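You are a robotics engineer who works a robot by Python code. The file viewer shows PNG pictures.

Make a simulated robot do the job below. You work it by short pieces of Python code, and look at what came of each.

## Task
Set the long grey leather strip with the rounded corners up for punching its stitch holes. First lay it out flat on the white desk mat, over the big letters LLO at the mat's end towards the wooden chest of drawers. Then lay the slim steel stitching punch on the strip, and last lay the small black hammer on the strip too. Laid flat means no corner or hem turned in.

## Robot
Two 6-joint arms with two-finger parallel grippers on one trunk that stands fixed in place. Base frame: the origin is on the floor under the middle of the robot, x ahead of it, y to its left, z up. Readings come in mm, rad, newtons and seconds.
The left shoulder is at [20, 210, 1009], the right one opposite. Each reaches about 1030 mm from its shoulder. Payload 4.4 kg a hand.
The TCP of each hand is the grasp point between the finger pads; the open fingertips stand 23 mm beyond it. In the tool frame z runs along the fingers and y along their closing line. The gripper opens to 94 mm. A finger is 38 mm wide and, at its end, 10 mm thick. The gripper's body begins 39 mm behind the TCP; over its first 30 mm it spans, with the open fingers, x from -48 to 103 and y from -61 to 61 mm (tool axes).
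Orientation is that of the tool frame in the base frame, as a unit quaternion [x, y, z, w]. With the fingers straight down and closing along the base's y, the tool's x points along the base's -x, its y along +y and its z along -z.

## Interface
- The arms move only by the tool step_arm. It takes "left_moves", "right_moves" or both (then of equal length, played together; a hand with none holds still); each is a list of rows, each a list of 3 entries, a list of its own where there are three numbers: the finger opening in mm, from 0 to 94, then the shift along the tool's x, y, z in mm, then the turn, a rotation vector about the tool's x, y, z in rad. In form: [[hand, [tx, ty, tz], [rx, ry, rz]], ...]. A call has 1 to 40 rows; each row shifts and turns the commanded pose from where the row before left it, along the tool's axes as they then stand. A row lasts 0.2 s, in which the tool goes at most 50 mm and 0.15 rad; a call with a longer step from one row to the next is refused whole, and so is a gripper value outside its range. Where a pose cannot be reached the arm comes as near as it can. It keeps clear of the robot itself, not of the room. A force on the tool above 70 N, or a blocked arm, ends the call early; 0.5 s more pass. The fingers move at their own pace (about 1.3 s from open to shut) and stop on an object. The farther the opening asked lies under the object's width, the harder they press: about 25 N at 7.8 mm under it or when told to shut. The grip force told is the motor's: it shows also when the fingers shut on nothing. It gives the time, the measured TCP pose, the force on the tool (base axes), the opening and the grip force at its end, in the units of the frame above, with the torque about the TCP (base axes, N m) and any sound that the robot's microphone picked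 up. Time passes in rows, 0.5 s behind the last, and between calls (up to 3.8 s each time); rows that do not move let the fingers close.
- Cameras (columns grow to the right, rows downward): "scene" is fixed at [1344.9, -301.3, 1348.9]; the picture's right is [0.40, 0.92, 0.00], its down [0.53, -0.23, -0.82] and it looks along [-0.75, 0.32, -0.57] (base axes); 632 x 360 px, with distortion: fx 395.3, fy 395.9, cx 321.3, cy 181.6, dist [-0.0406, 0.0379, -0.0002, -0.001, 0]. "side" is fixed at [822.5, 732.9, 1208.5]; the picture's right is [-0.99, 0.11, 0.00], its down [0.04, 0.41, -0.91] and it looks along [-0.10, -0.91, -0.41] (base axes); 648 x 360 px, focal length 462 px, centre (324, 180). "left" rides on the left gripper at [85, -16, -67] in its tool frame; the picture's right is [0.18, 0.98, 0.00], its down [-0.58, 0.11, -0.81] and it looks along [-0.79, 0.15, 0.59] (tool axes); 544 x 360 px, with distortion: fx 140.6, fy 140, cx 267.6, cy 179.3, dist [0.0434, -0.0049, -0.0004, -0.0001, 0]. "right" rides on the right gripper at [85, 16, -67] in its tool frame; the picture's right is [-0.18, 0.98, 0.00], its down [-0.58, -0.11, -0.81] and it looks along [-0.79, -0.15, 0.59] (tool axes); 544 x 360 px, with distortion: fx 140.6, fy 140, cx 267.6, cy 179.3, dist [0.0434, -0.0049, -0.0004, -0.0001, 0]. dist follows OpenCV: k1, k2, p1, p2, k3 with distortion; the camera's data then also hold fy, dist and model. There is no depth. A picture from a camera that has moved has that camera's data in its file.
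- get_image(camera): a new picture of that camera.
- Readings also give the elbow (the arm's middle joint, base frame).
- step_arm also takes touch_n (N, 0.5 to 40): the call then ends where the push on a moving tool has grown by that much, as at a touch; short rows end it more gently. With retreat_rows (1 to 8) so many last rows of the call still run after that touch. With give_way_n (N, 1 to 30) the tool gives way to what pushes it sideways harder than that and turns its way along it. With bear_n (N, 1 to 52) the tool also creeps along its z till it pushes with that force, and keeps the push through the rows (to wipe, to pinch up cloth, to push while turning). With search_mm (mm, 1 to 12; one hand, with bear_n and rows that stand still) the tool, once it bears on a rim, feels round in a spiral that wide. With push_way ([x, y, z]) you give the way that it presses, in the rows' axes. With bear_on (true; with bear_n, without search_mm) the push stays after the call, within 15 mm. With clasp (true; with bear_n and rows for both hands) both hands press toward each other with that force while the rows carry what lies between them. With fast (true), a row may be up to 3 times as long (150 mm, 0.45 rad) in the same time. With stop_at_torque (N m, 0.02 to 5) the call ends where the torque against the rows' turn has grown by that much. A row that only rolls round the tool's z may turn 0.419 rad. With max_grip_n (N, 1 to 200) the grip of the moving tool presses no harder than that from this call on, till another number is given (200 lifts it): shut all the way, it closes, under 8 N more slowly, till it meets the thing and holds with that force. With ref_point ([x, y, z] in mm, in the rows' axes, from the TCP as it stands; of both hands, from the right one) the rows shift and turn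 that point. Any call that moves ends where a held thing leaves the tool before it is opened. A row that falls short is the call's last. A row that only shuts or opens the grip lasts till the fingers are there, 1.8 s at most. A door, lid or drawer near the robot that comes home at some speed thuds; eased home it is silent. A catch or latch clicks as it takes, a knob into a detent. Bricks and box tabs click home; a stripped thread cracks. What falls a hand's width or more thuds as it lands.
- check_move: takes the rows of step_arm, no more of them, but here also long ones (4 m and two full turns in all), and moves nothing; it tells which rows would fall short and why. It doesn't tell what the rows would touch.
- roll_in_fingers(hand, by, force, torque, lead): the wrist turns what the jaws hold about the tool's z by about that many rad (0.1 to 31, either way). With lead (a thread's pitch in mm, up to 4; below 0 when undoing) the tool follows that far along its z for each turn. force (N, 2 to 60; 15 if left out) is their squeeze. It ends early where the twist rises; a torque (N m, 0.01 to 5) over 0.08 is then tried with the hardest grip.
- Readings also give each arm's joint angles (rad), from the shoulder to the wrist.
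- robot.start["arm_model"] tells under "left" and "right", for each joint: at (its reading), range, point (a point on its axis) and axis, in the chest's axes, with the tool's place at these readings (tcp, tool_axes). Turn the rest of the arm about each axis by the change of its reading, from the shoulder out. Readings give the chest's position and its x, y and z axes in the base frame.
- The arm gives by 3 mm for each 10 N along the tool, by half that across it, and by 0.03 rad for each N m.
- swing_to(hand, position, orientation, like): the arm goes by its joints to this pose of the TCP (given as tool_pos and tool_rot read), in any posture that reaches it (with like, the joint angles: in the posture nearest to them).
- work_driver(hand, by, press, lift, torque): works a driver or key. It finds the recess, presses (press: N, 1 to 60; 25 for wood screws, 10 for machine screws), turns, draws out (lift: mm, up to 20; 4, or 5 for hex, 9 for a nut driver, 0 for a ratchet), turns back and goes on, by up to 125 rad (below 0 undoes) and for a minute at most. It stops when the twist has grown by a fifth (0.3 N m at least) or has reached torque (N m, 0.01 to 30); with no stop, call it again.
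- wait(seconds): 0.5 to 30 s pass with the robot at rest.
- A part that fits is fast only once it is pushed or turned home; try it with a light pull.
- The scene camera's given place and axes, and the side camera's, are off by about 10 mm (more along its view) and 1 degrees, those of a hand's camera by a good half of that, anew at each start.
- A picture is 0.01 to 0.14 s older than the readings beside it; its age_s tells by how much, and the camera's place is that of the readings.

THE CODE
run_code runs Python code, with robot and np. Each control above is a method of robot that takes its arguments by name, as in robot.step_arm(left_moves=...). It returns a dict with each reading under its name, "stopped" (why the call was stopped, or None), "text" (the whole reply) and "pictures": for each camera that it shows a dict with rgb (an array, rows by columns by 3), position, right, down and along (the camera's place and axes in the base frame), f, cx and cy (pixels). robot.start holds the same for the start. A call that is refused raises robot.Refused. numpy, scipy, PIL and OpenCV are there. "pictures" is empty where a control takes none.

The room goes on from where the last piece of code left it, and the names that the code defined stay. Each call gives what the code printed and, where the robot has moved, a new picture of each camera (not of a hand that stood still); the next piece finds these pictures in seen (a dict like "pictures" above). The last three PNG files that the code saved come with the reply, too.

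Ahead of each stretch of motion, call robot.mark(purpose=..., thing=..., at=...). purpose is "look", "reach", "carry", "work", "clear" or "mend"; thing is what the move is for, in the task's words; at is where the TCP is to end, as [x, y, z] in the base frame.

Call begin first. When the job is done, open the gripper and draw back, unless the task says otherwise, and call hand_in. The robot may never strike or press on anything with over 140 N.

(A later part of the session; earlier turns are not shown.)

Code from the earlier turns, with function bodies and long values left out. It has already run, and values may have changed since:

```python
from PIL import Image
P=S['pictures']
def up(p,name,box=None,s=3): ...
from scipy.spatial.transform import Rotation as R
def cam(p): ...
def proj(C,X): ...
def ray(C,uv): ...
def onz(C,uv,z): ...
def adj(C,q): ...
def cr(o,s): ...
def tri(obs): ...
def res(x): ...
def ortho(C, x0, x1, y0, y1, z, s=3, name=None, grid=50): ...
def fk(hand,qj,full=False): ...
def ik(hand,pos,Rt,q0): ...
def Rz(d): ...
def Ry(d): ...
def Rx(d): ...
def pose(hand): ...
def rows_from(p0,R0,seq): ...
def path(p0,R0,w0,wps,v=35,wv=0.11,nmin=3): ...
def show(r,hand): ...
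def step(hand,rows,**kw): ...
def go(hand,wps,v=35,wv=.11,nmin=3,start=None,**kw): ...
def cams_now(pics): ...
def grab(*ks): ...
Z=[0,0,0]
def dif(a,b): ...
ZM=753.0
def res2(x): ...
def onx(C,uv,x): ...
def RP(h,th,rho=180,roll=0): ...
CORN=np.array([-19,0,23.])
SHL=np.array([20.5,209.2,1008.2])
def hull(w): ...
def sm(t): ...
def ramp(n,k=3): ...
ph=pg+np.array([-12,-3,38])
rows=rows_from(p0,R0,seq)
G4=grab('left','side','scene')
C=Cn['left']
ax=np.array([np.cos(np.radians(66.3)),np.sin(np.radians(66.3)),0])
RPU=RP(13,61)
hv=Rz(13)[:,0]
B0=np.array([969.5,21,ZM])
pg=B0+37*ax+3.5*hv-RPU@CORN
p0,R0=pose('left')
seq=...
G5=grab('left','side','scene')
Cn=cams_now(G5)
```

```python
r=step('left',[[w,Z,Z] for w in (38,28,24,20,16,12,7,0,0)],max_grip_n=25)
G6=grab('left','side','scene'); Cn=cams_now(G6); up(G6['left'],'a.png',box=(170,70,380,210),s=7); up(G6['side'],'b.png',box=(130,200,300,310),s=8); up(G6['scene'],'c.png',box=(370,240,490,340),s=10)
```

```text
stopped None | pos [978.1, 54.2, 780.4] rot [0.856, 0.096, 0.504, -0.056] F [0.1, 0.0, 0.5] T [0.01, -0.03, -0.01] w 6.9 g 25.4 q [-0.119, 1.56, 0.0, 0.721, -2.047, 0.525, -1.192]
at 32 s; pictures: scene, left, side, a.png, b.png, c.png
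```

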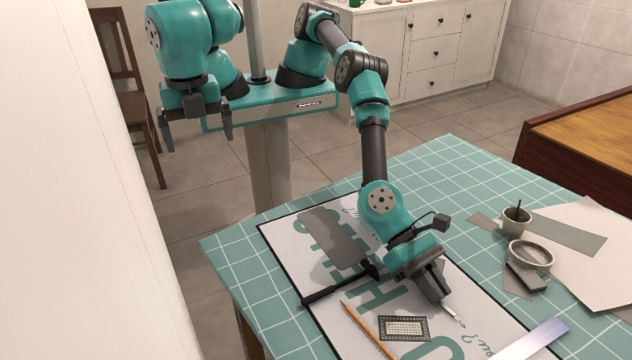

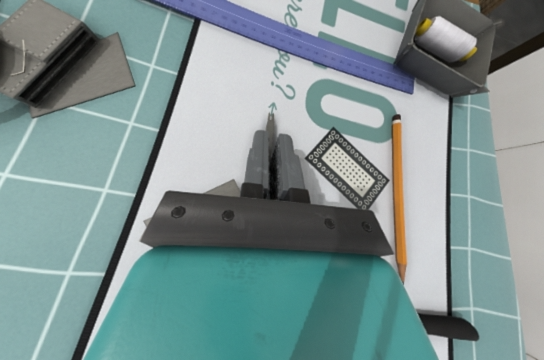

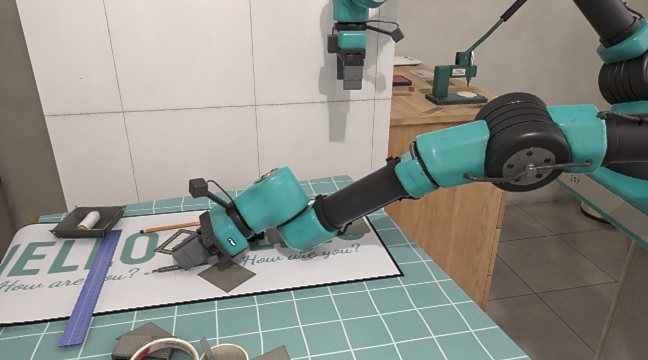

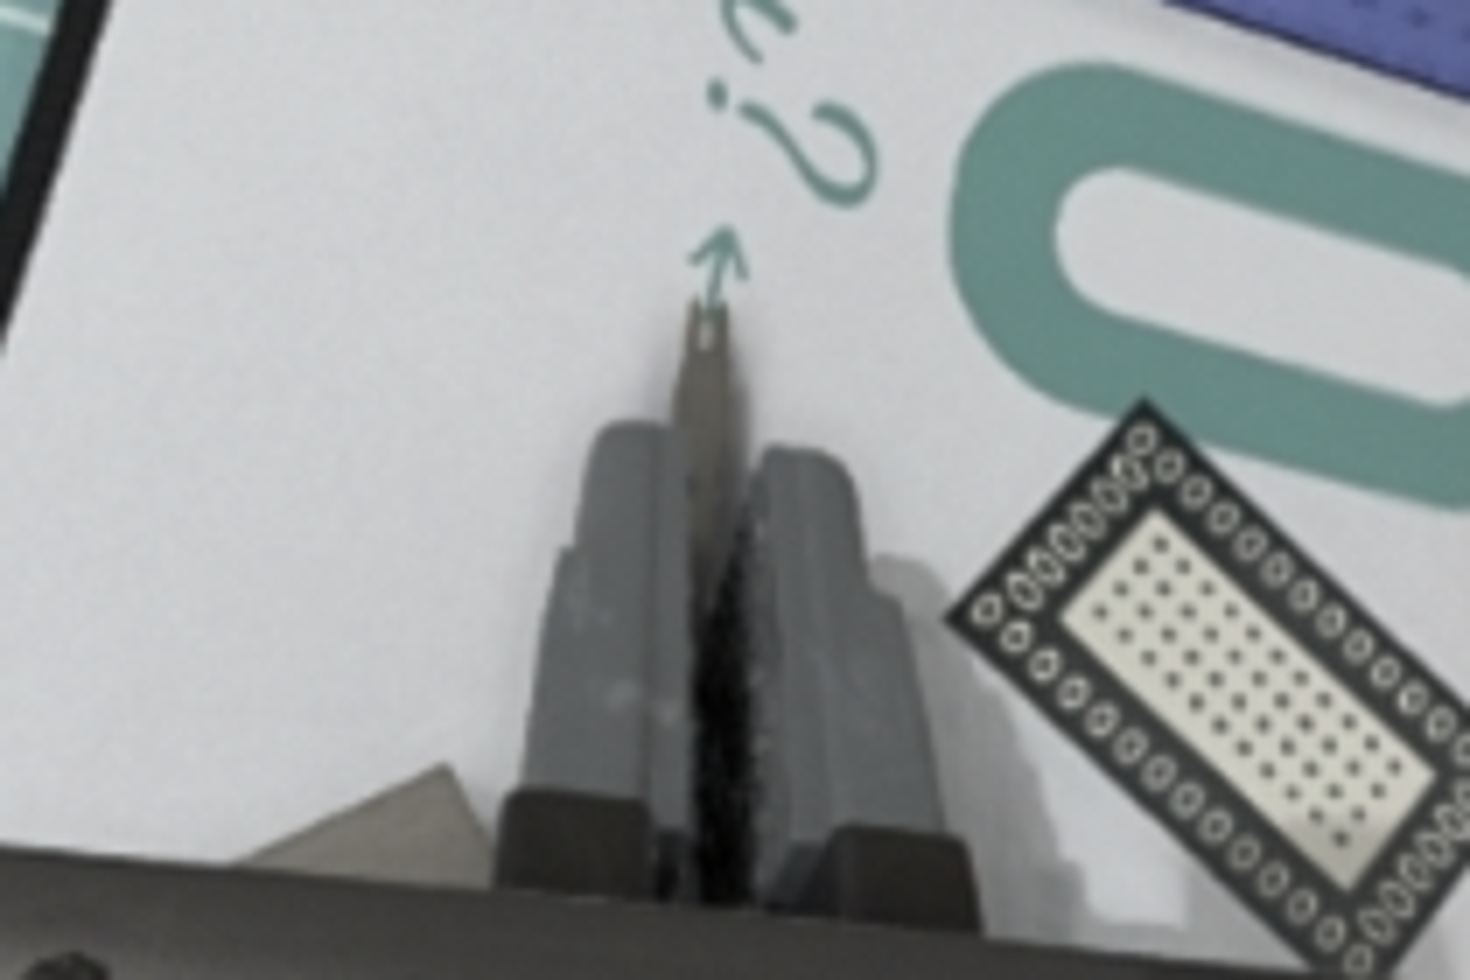

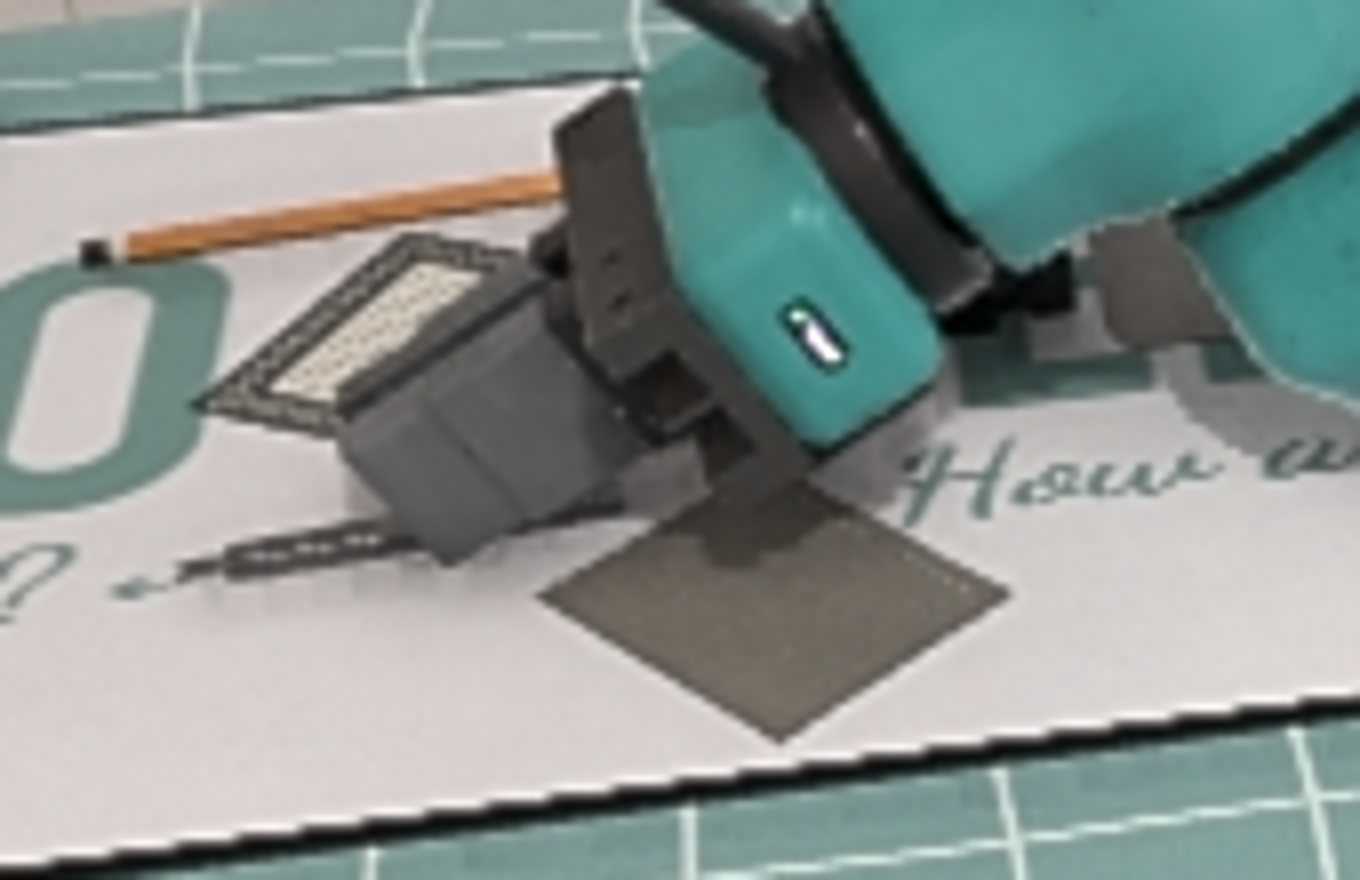

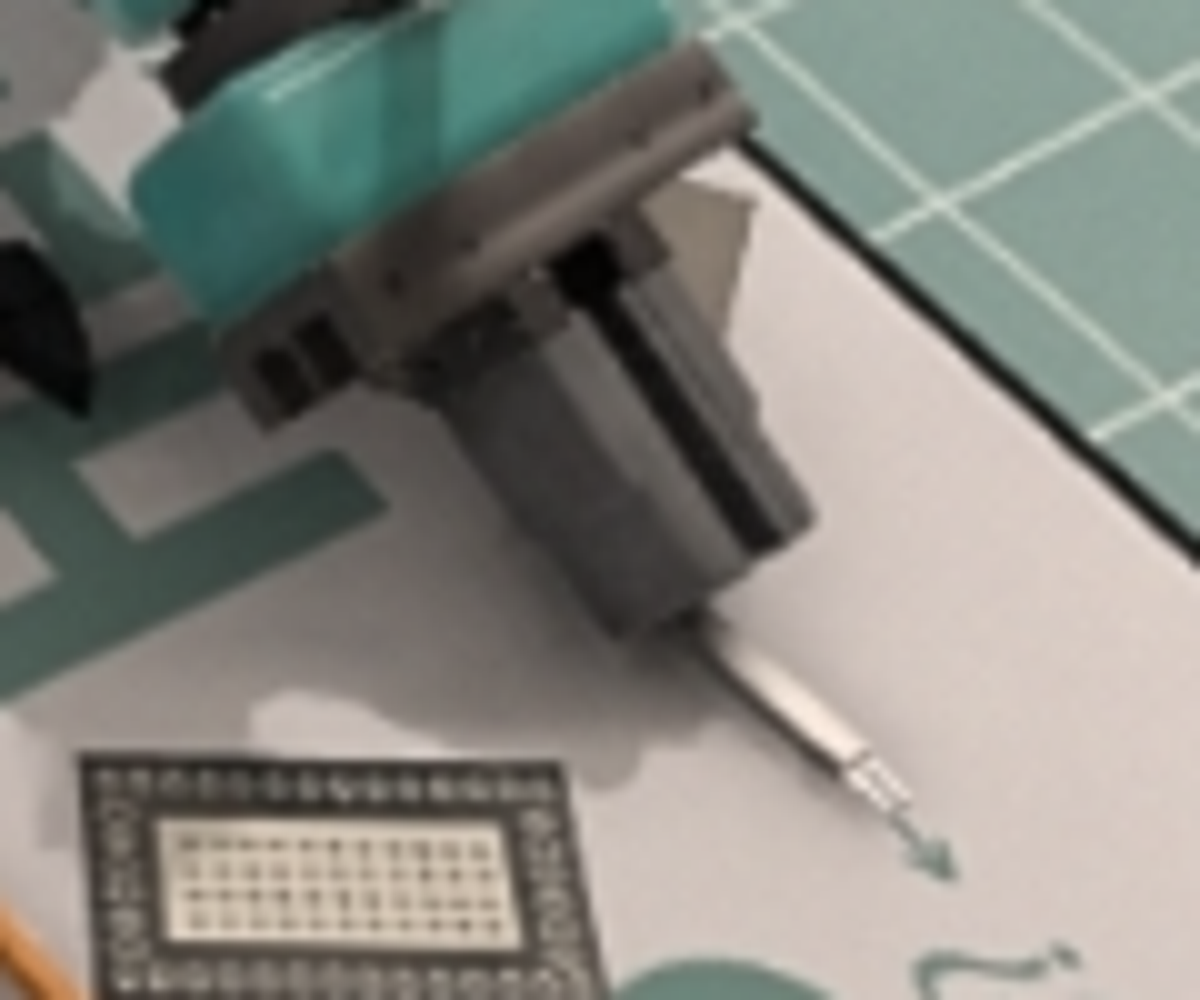

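```python
SC=np.array([752.5,-53,ZM+1.5]); U=Rz(6.5)[:,0]; V=Rz(6.5)[:,1]
RPL=RP(6.5,61); pp=SC+30*U+18*V-RPL@CORN
robot.mark(purpose="carry",thing="slim steel stitching punch",at=[float(v) for v in pp])
p0,R0=pose('left')
seq=[(p0+[-.3,0,3],R0,0),(p0+[-2,0,11],R0,0)]
seq+=path(p0+[-2,0,11],R0,0,[(p0+[-22,-4,42],R0,0),(np.array([870,20,833]),RP(10,61),0),(pp+[14,8,42],RPL,0),(pp+[0,0,14],RPL,0)],v=28)
rows=rows_from(p0,R0,seq)
t=robot.check_move(left_moves=rows)['text']; print(t,len(rows),pp)
if 'every row' in t:
    r=step('left',rows)
G7=grab('left','side','scene'); Cn=cams_now(G7); up(G7['left'],'a.png',box=(150,20,420,210),s=5); up(G7['side'],'b.png',box=(220,160,390,270),s=8); ortho(Cn['left'],700,940,-200,60,754.5,4,'c.png',grid=20);
```

```text
every row is in reach 14 [769.43472542 -32.95407657 782.2683957 ]
stopped stopped in row 9 (left hand): the held thing left the tool; the commanded pose is now the measured one | pos [857.0, 15.7, 831.2] rot [0.857, 0.073, 0.508, -0.041] F [-0.2, 0.0, 0.9] T [0.04, -0.02, 0.0] w 0.1 g 19.8 q [-0.173, 1.216, 0.0, 1.436, -2.436, 0.75, -0.712]
at 34 s; pictures: scene, left, side, a.png, b.png, c.png
```

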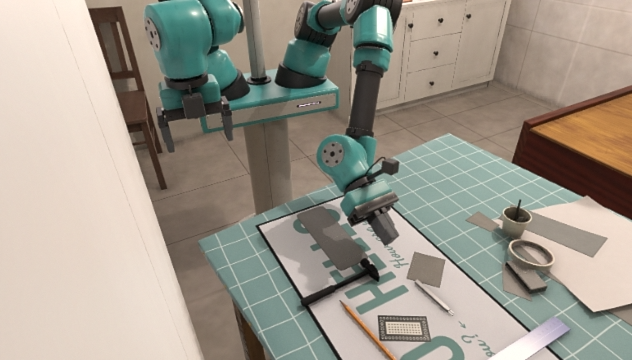

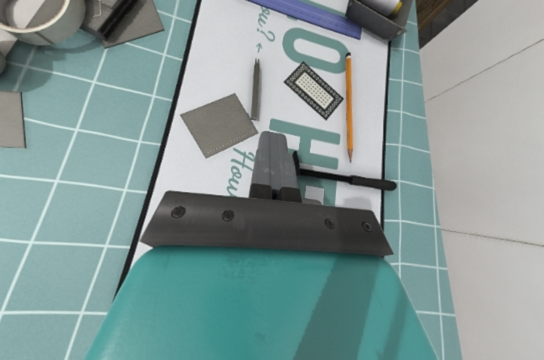

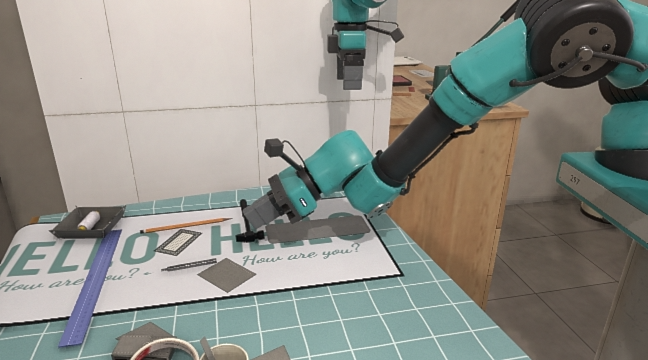

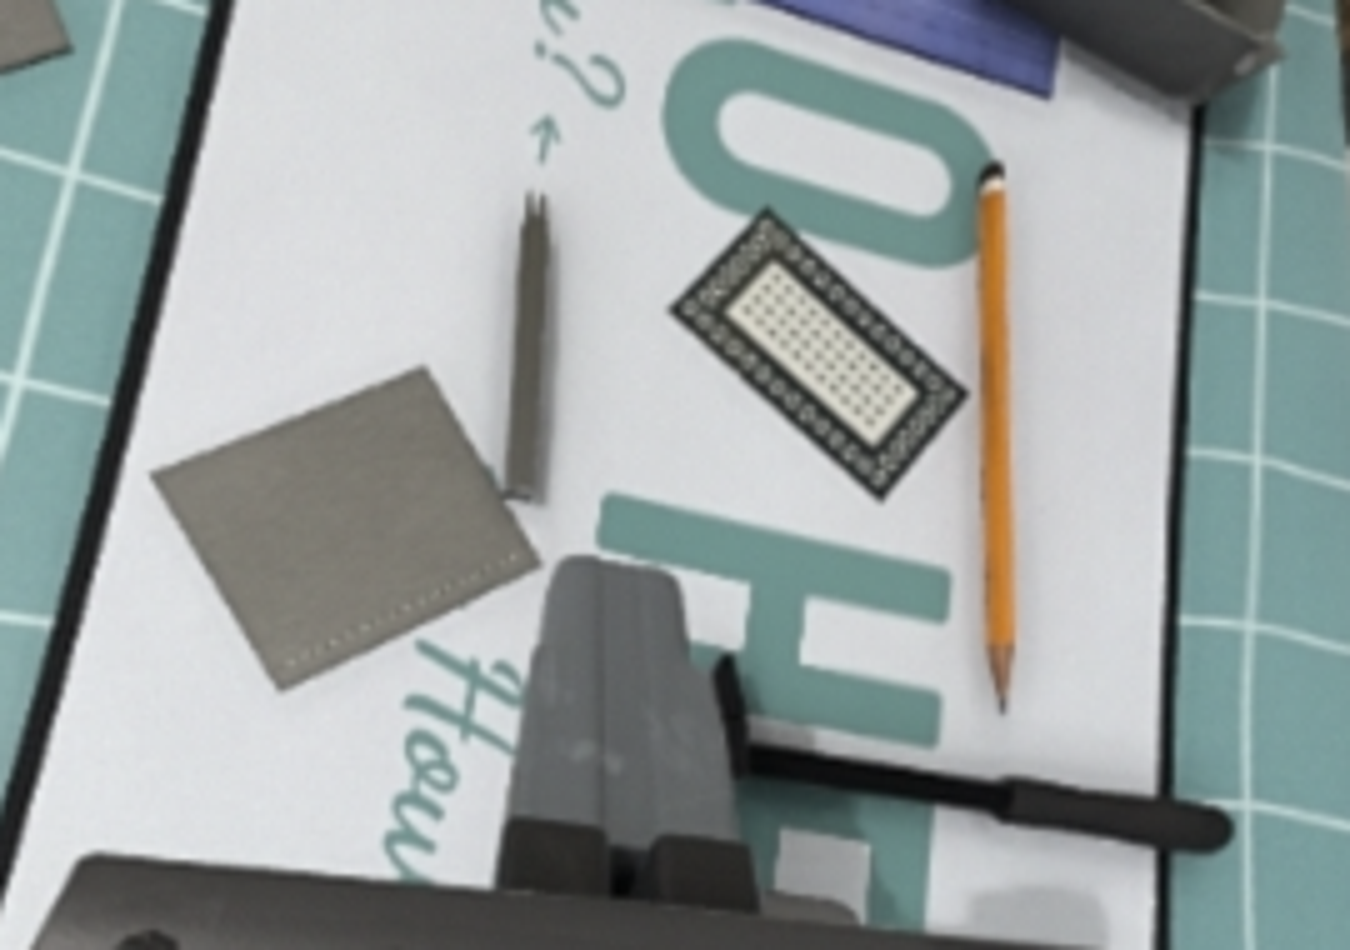

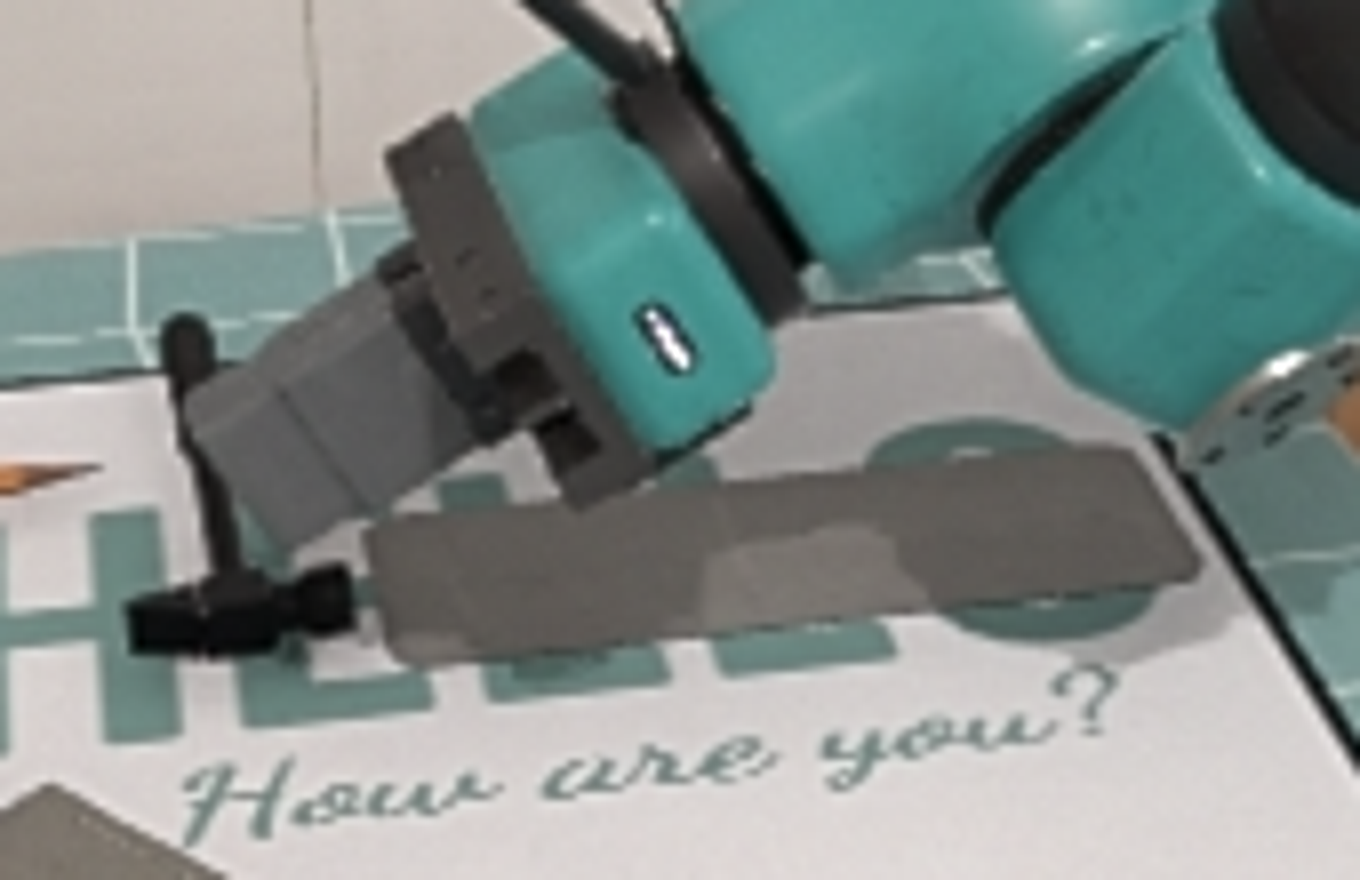

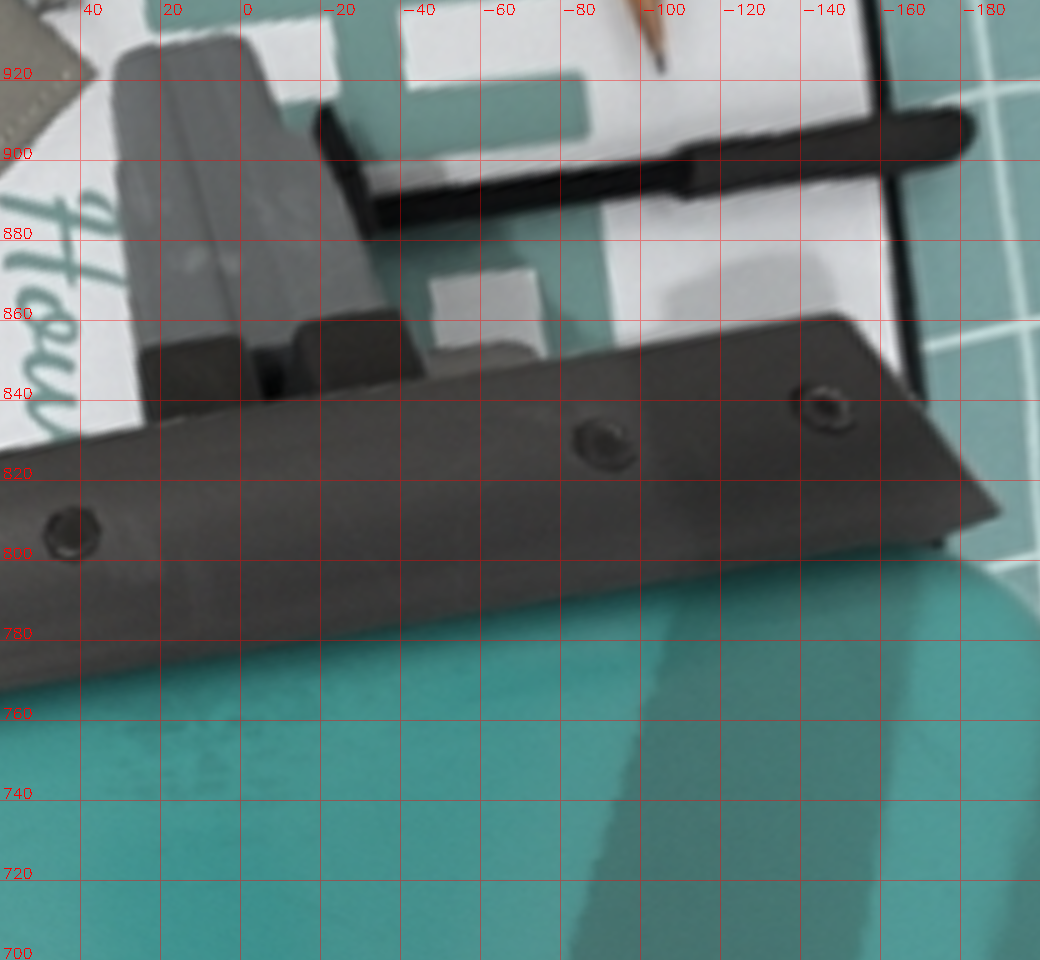

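```python
print(r['text'][-400:])
a=ortho(Cn['left'],915,1045,20,90,757,8,grid=10);b=ortho(Cn['scene'],915,1045,20,90,757,8,grid=10);c=ortho(Cn['side'],915,1045,20,90,757,8,grid=10)
Image.fromarray(np.hstack([a,b,c])).save('a.png')
ortho(cams_now(G5)['left'],955,1025,5,105,758,12,'b.png',grid=10)
up(dif(P['side'],G7['side']),'c.png',box=(0,170,450,360),s=3.5)
```

```text
9
right_gripper_force: 0.1
right_joint angles: [-0.103, 0.614, 0.0, 1.604, -0.417, 1.002, 0.344]
right_elbow: [322.8, -304.4, 1356.2]
left joints allow a turn about the tool's z of: [2.269, -3.665]
chest position: [0.5, -0.4, 1008.2]
chest axes: [[1.0, 0.0, 0.0], [0.0, 1.0, 0.0], [0.0, 0.0, 1.0]]
stopped in row 9 (left hand): the held thing left the tool; the commanded pose is now the measured one
at 34 s; pictures: a.png, b.png, c.png
```

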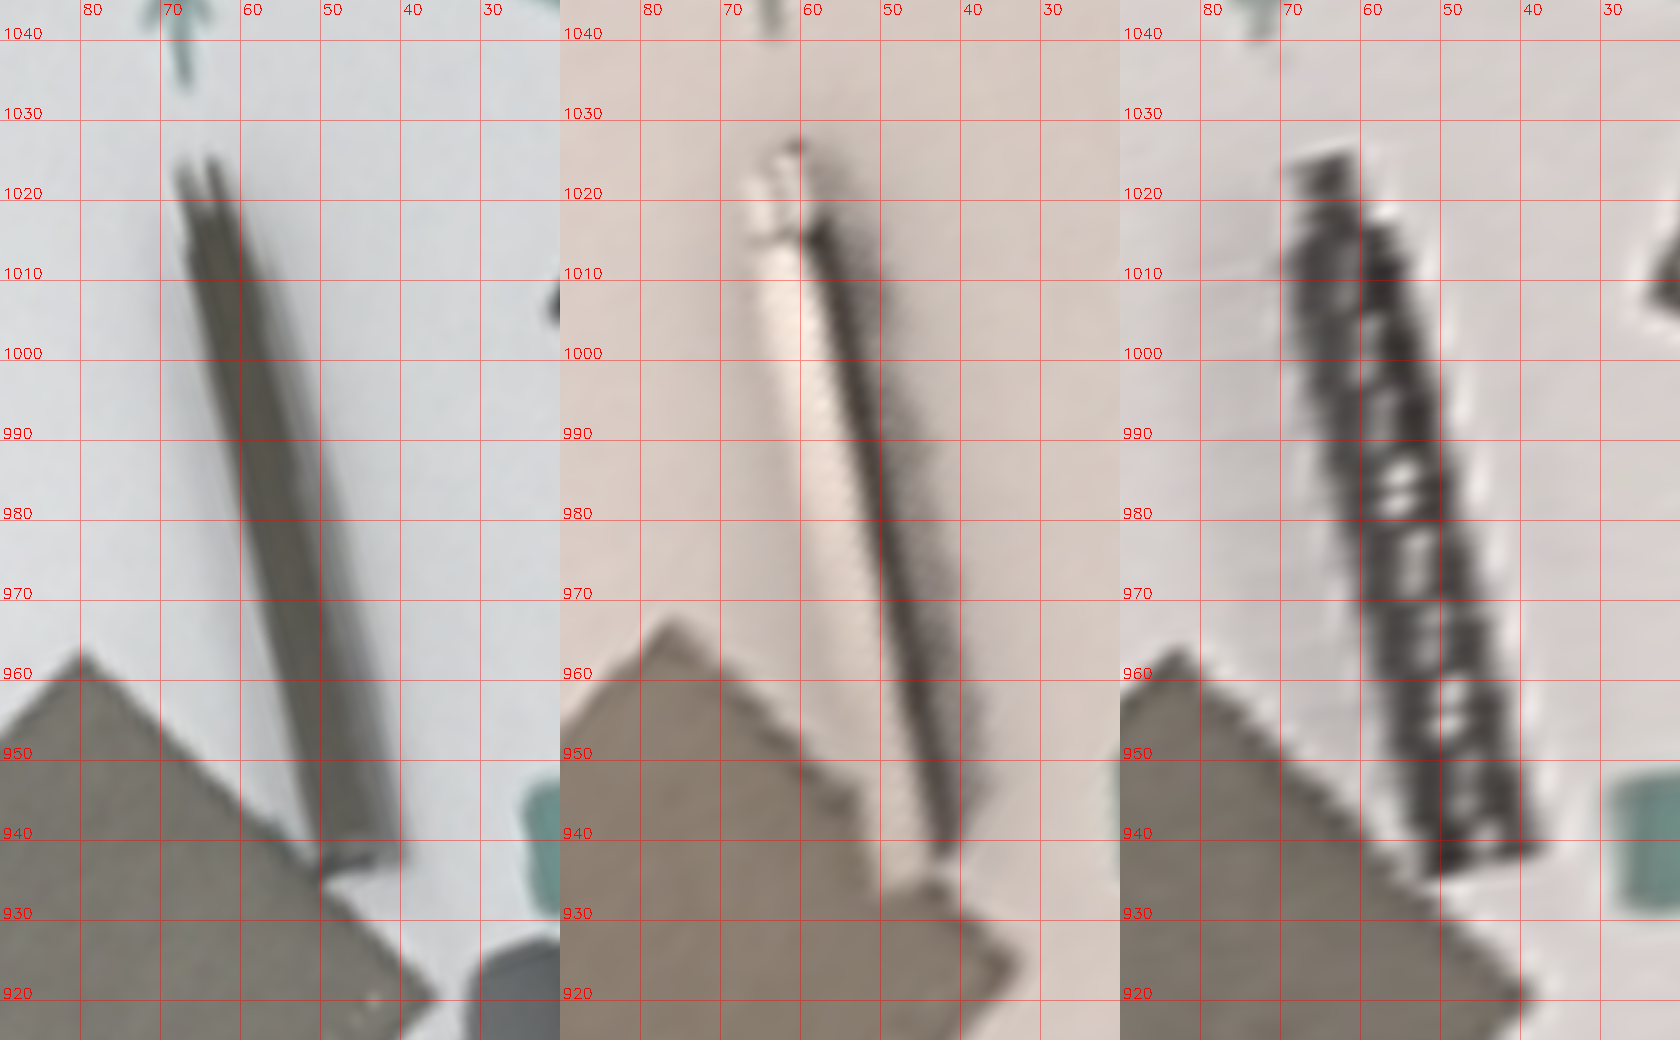

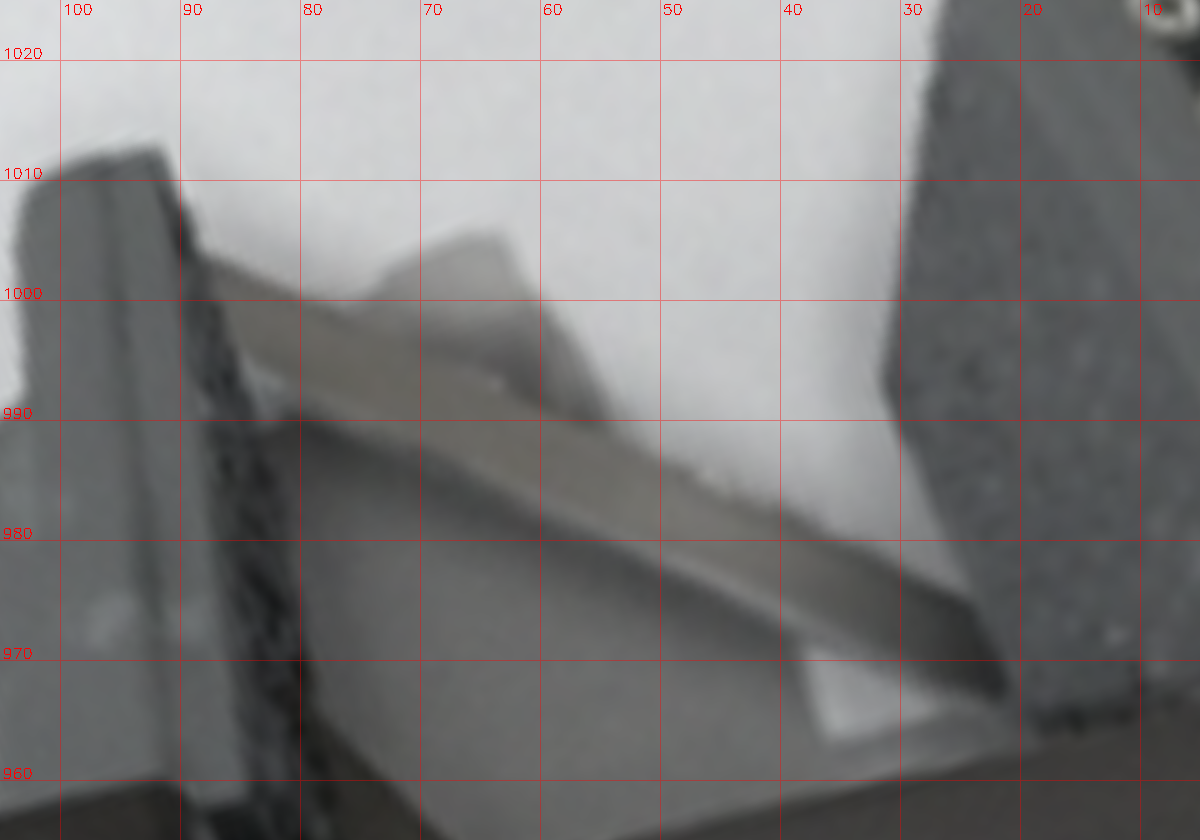

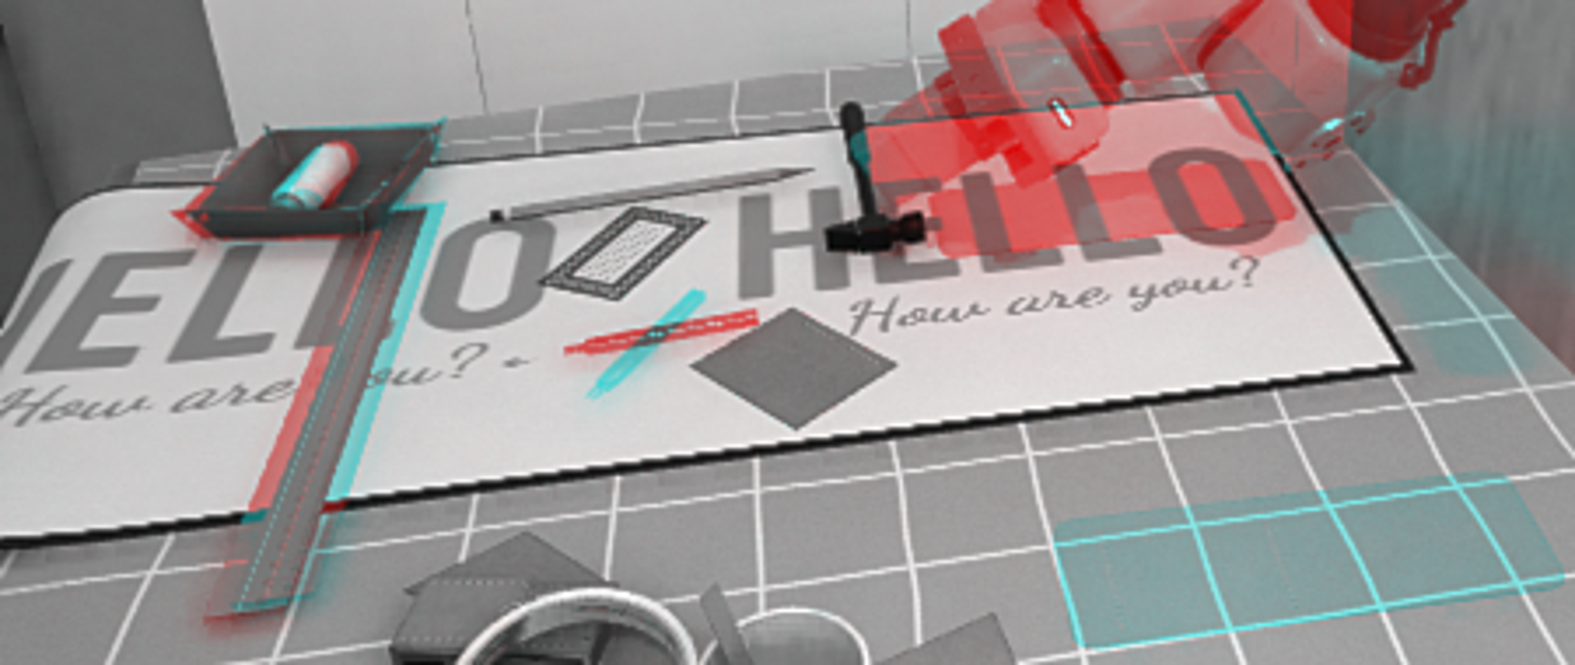

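```python
RPU=RP(11.7,55); hv=Rz(11.7)[:,0]
pg=np.array([936.5,45.7,ZM])+42*hv-RPU@CORN
robot.mark(purpose="mend",thing="slim steel stitching punch",at=[float(v) for v in pg])
p0,R0=pose('left')
seq=path(p0,R0,22,[(pg+[-25,-7,32],RPU,22),(pg+[0,0,9],RPU,22)],v=32)
r=step('left',rows_from(p0,R0,seq)); print(pg,len(seq))
G8=grab('left'); Cn=cams_now(G8); up(G8['left'],'a.png',box=(170,70,380,210),s=7); ortho(Cn['left'],925,1045,10,100,757,8,'b.png',grid=10);
```

```text
stopped None | pos [967.8, 54.2, 791.5] rot [0.882, 0.089, 0.461, -0.047] F [-0.3, 0.6, 0.8] T [-0.02, -0.03, 0.01] w 21.9 g 0.1 q [-0.138, 1.494, 0.0, 0.815, -1.885, 0.499, -1.326]
[969.84983707  52.60641924 781.75614688] 7
at 36 s; pictures: scene, left, side, a.png, b.png
```

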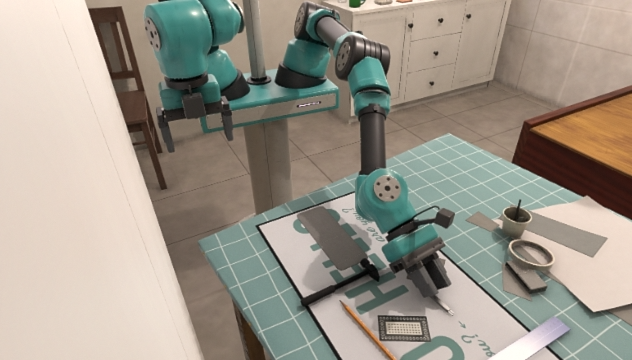

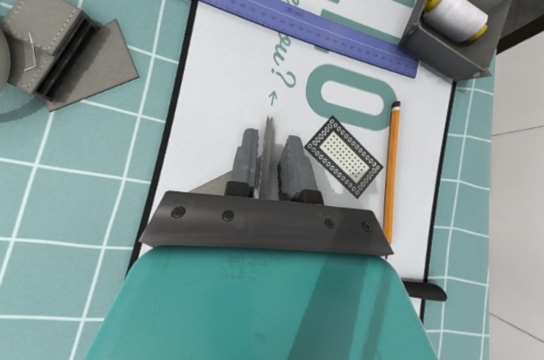

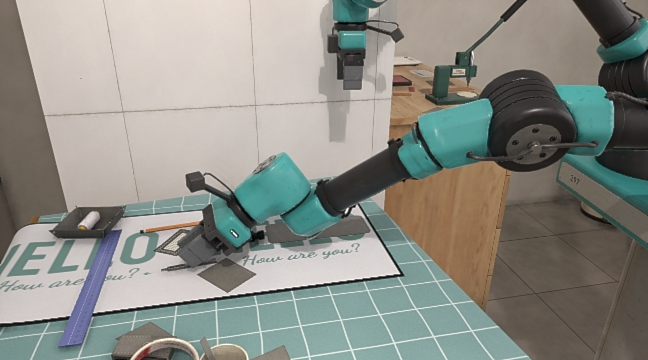

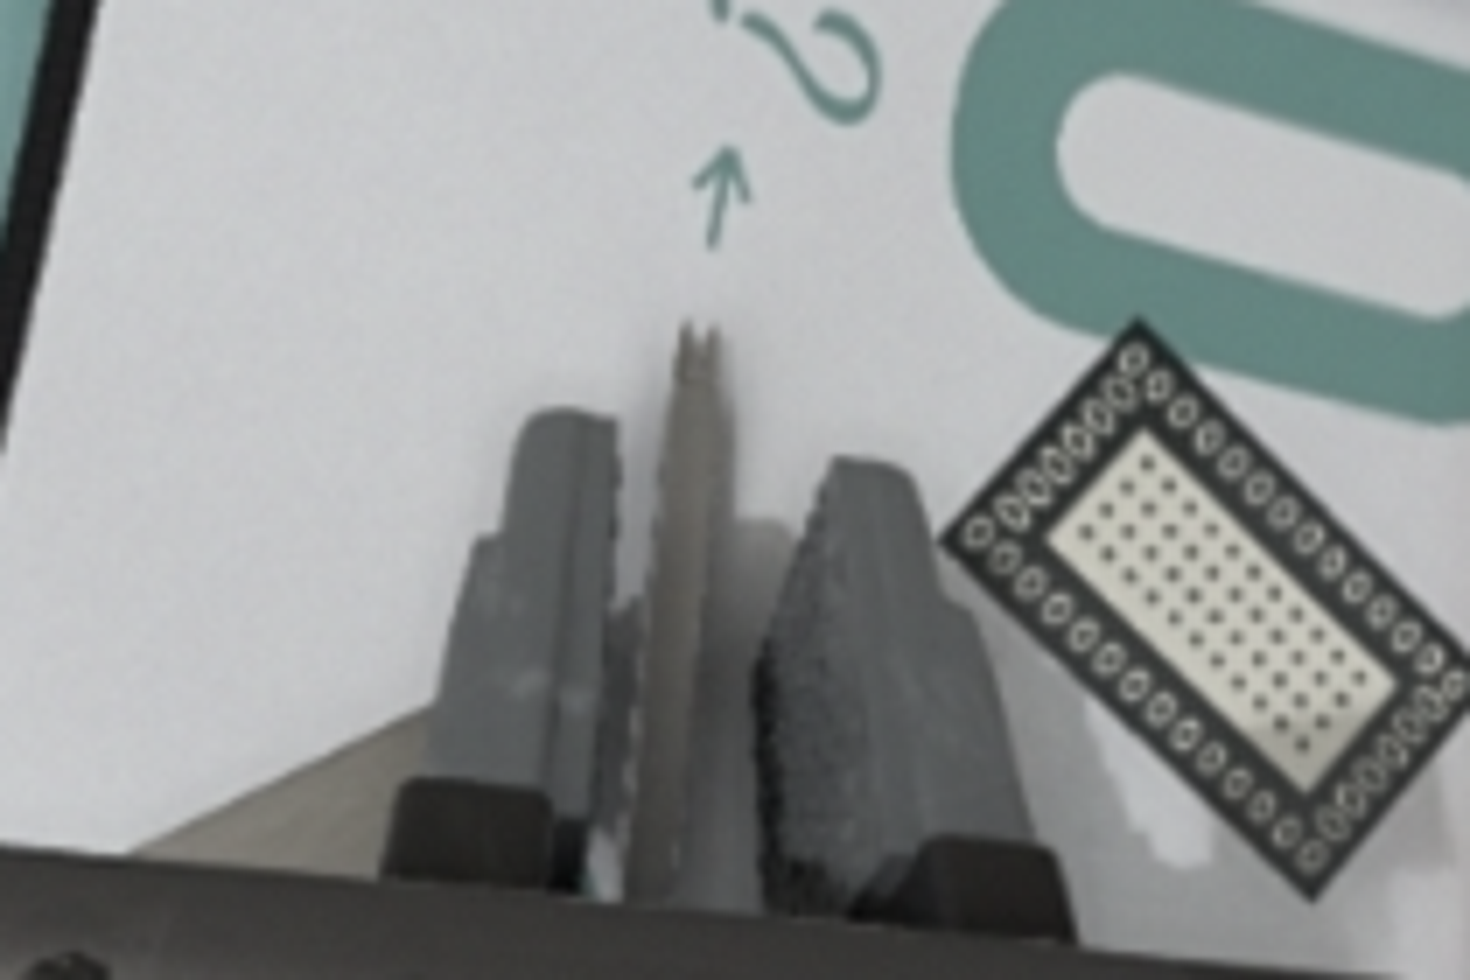

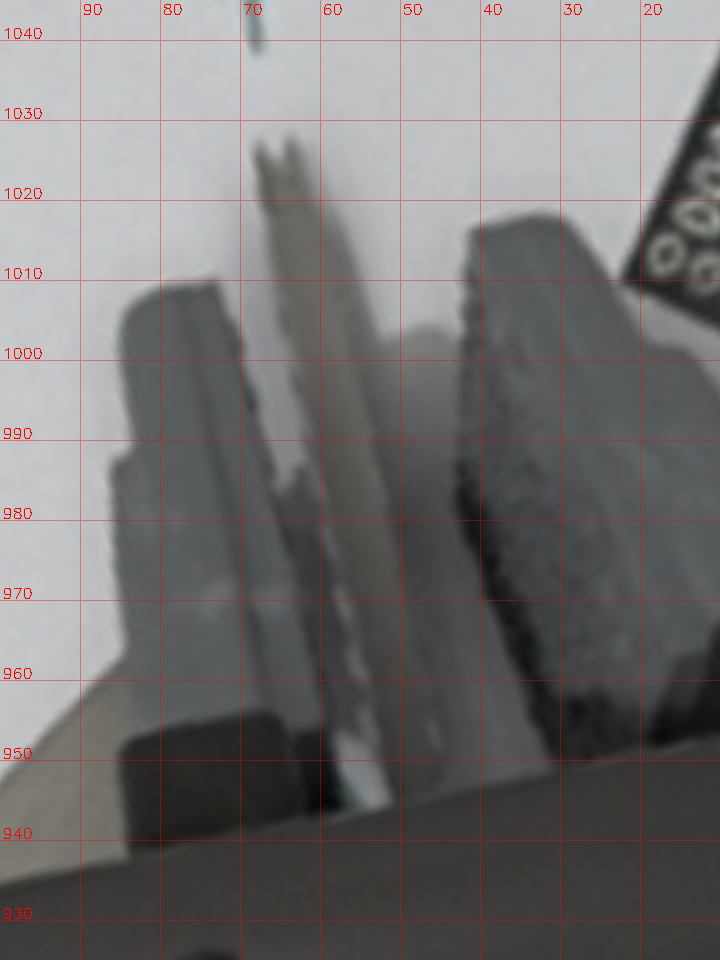

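```python
p0,R0=pose('left')
b=p0+[-1,0.5,0]
seq=[(np.array([b[0],b[1],z]),R0,w) for z,w in ((787.5,19),(784,16),(782,16),(780.5,16),(779,16),(778,16),(777,16))]
r=step('left',rows_from(p0,R0,seq),touch_n=3)
p0,R0=pose('left')
r=step('left',rows_from(p0,R0,[(p0-[0,0,.6],R0,16)])+[[0,Z,Z]],max_grip_n=6)
G9=grab('left','side','scene'); up(G9['left'],'a.png',box=(170,70,380,210),s=6); up(G9['side'],'b.png',box=(140,220,280,300),s=10)
```

```text
stopped stopped in row 5 (left hand): the force on the tool changed by as much as was asked; the commanded pose now lies on the row's line, as far along as the tool got | pos [969.1, 52.0, 781.2] rot [0.882, 0.089, 0.461, -0.047] F [0.3, 0.0, 1.4] T [0.0, -0.01, -0.02] w 15.6 g 0.1 q [-0.133, 1.51, 0.0, 0.799, -1.894, 0.497, -1.318]
stopped None | pos [969.4, 52.4, 781.1] rot [0.881, 0.089, 0.462, -0.045] F [0.2, -1.3, 1.9] T [-0.02, -0.02, -0.02] w 7.5 g 8.0 q [-0.133, 1.511, 0.0, 0.799, -1.899, 0.496, -1.312]
at 38 s; pictures: scene, left, side, a.png, b.png
```

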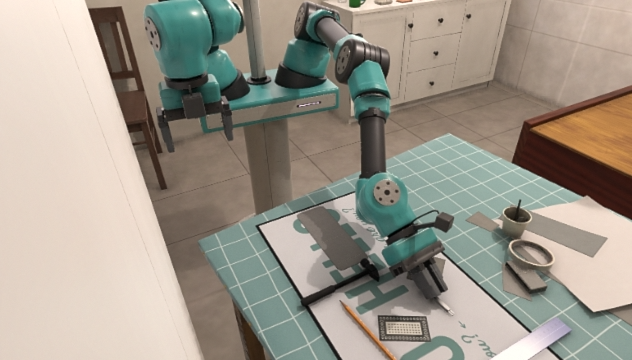

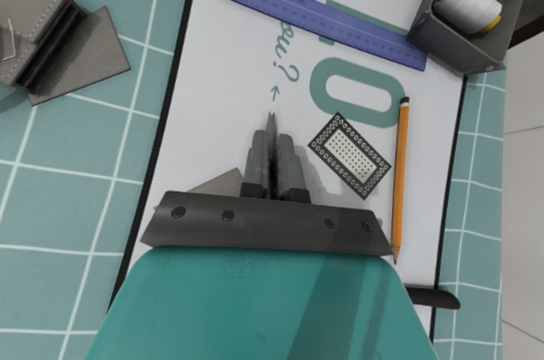

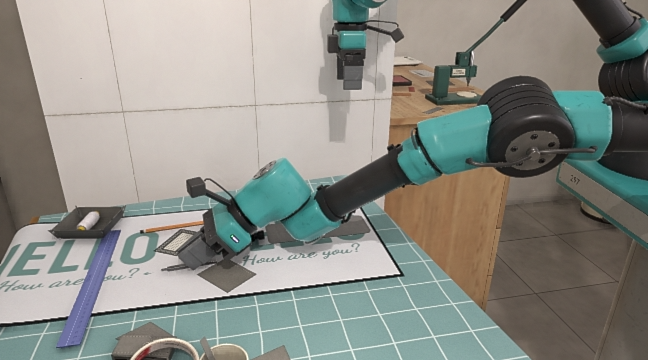

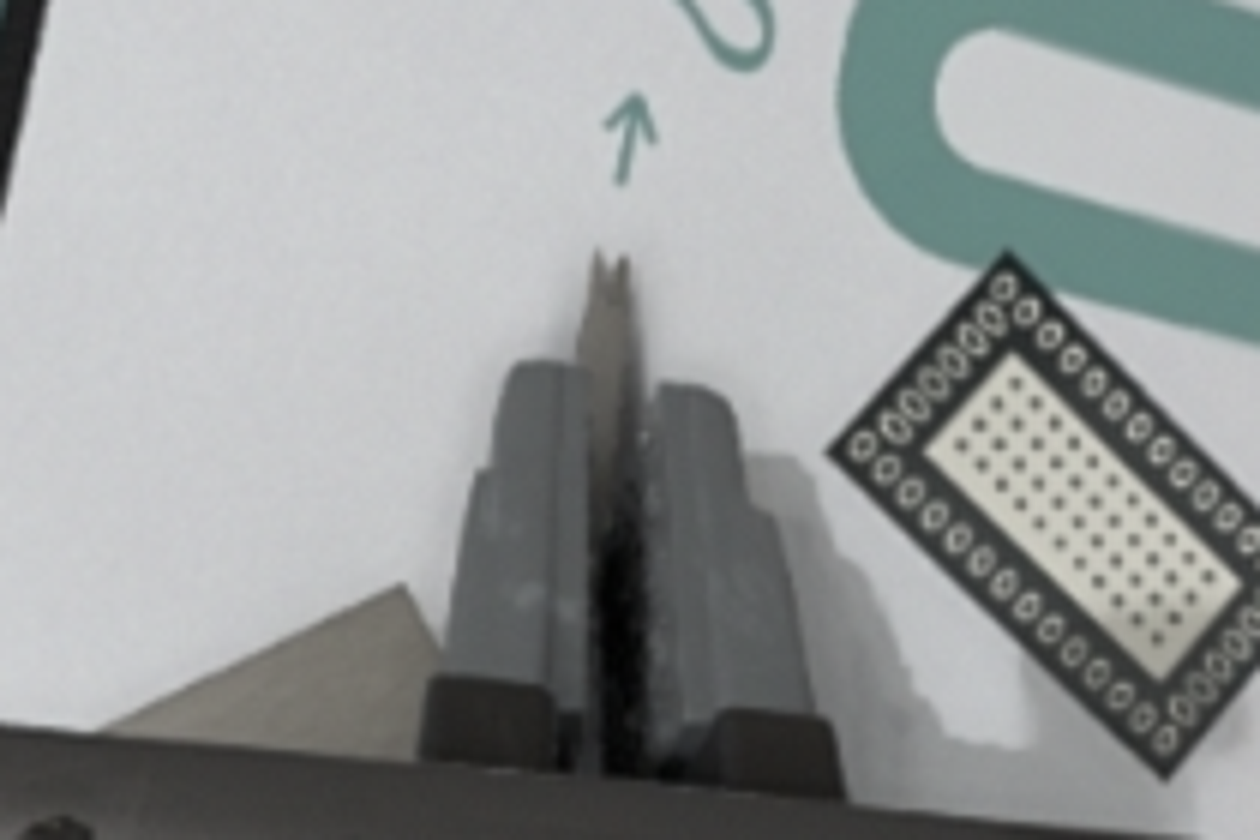

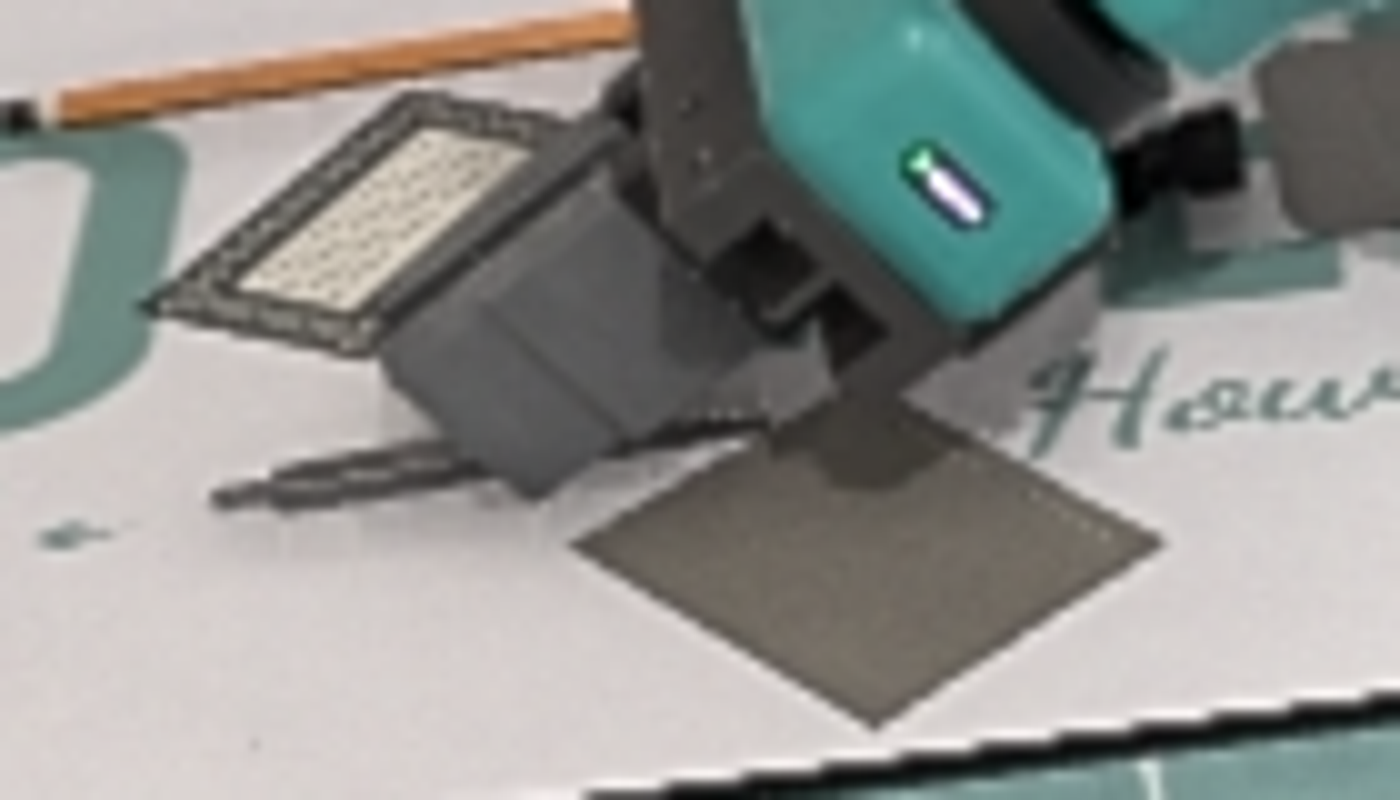

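```python
RPL=RP(6.5,55); pp=SC+30*U+18*V-RPL@CORN
robot.mark(purpose="carry",thing="slim steel stitching punch",at=[float(v) for v in pp])
p0,R0=pose('left')
seq=[(p0+[0,-.5,2.5],R0,0),(p0+[-2,-5,6],RP(11,55),0),(p0+[-9,-15,8],RP(9.5,55),0),(p0+[-20,-25,9],RP(8,55),0),(p0+[-28,-28,9.5],RP(7.5,55),0)]
r=step('left',rows_from(p0,R0,seq))
G10=grab('left','side','scene'); up(G10['left'],'a.png',box=(170,70,380,210),s=6); up(G10['side'],'b.png',box=(150,210,290,290),s=10); up(G10['scene'],'c.png',box=(350,230,470,330),s=9)
```

```text
stopped None | pos [939.7, 24.8, 789.7] rot [0.885, 0.058, 0.461, -0.032] F [-0.7, -0.2, 0.2] T [0.01, 0.03, 0.01] w 7.4 g 8.2 q [-0.148, 1.419, 0.0, 0.998, -2.089, 0.499, -1.134]
at 40 s; pictures: scene, left, side, a.png, b.png, c.png
```

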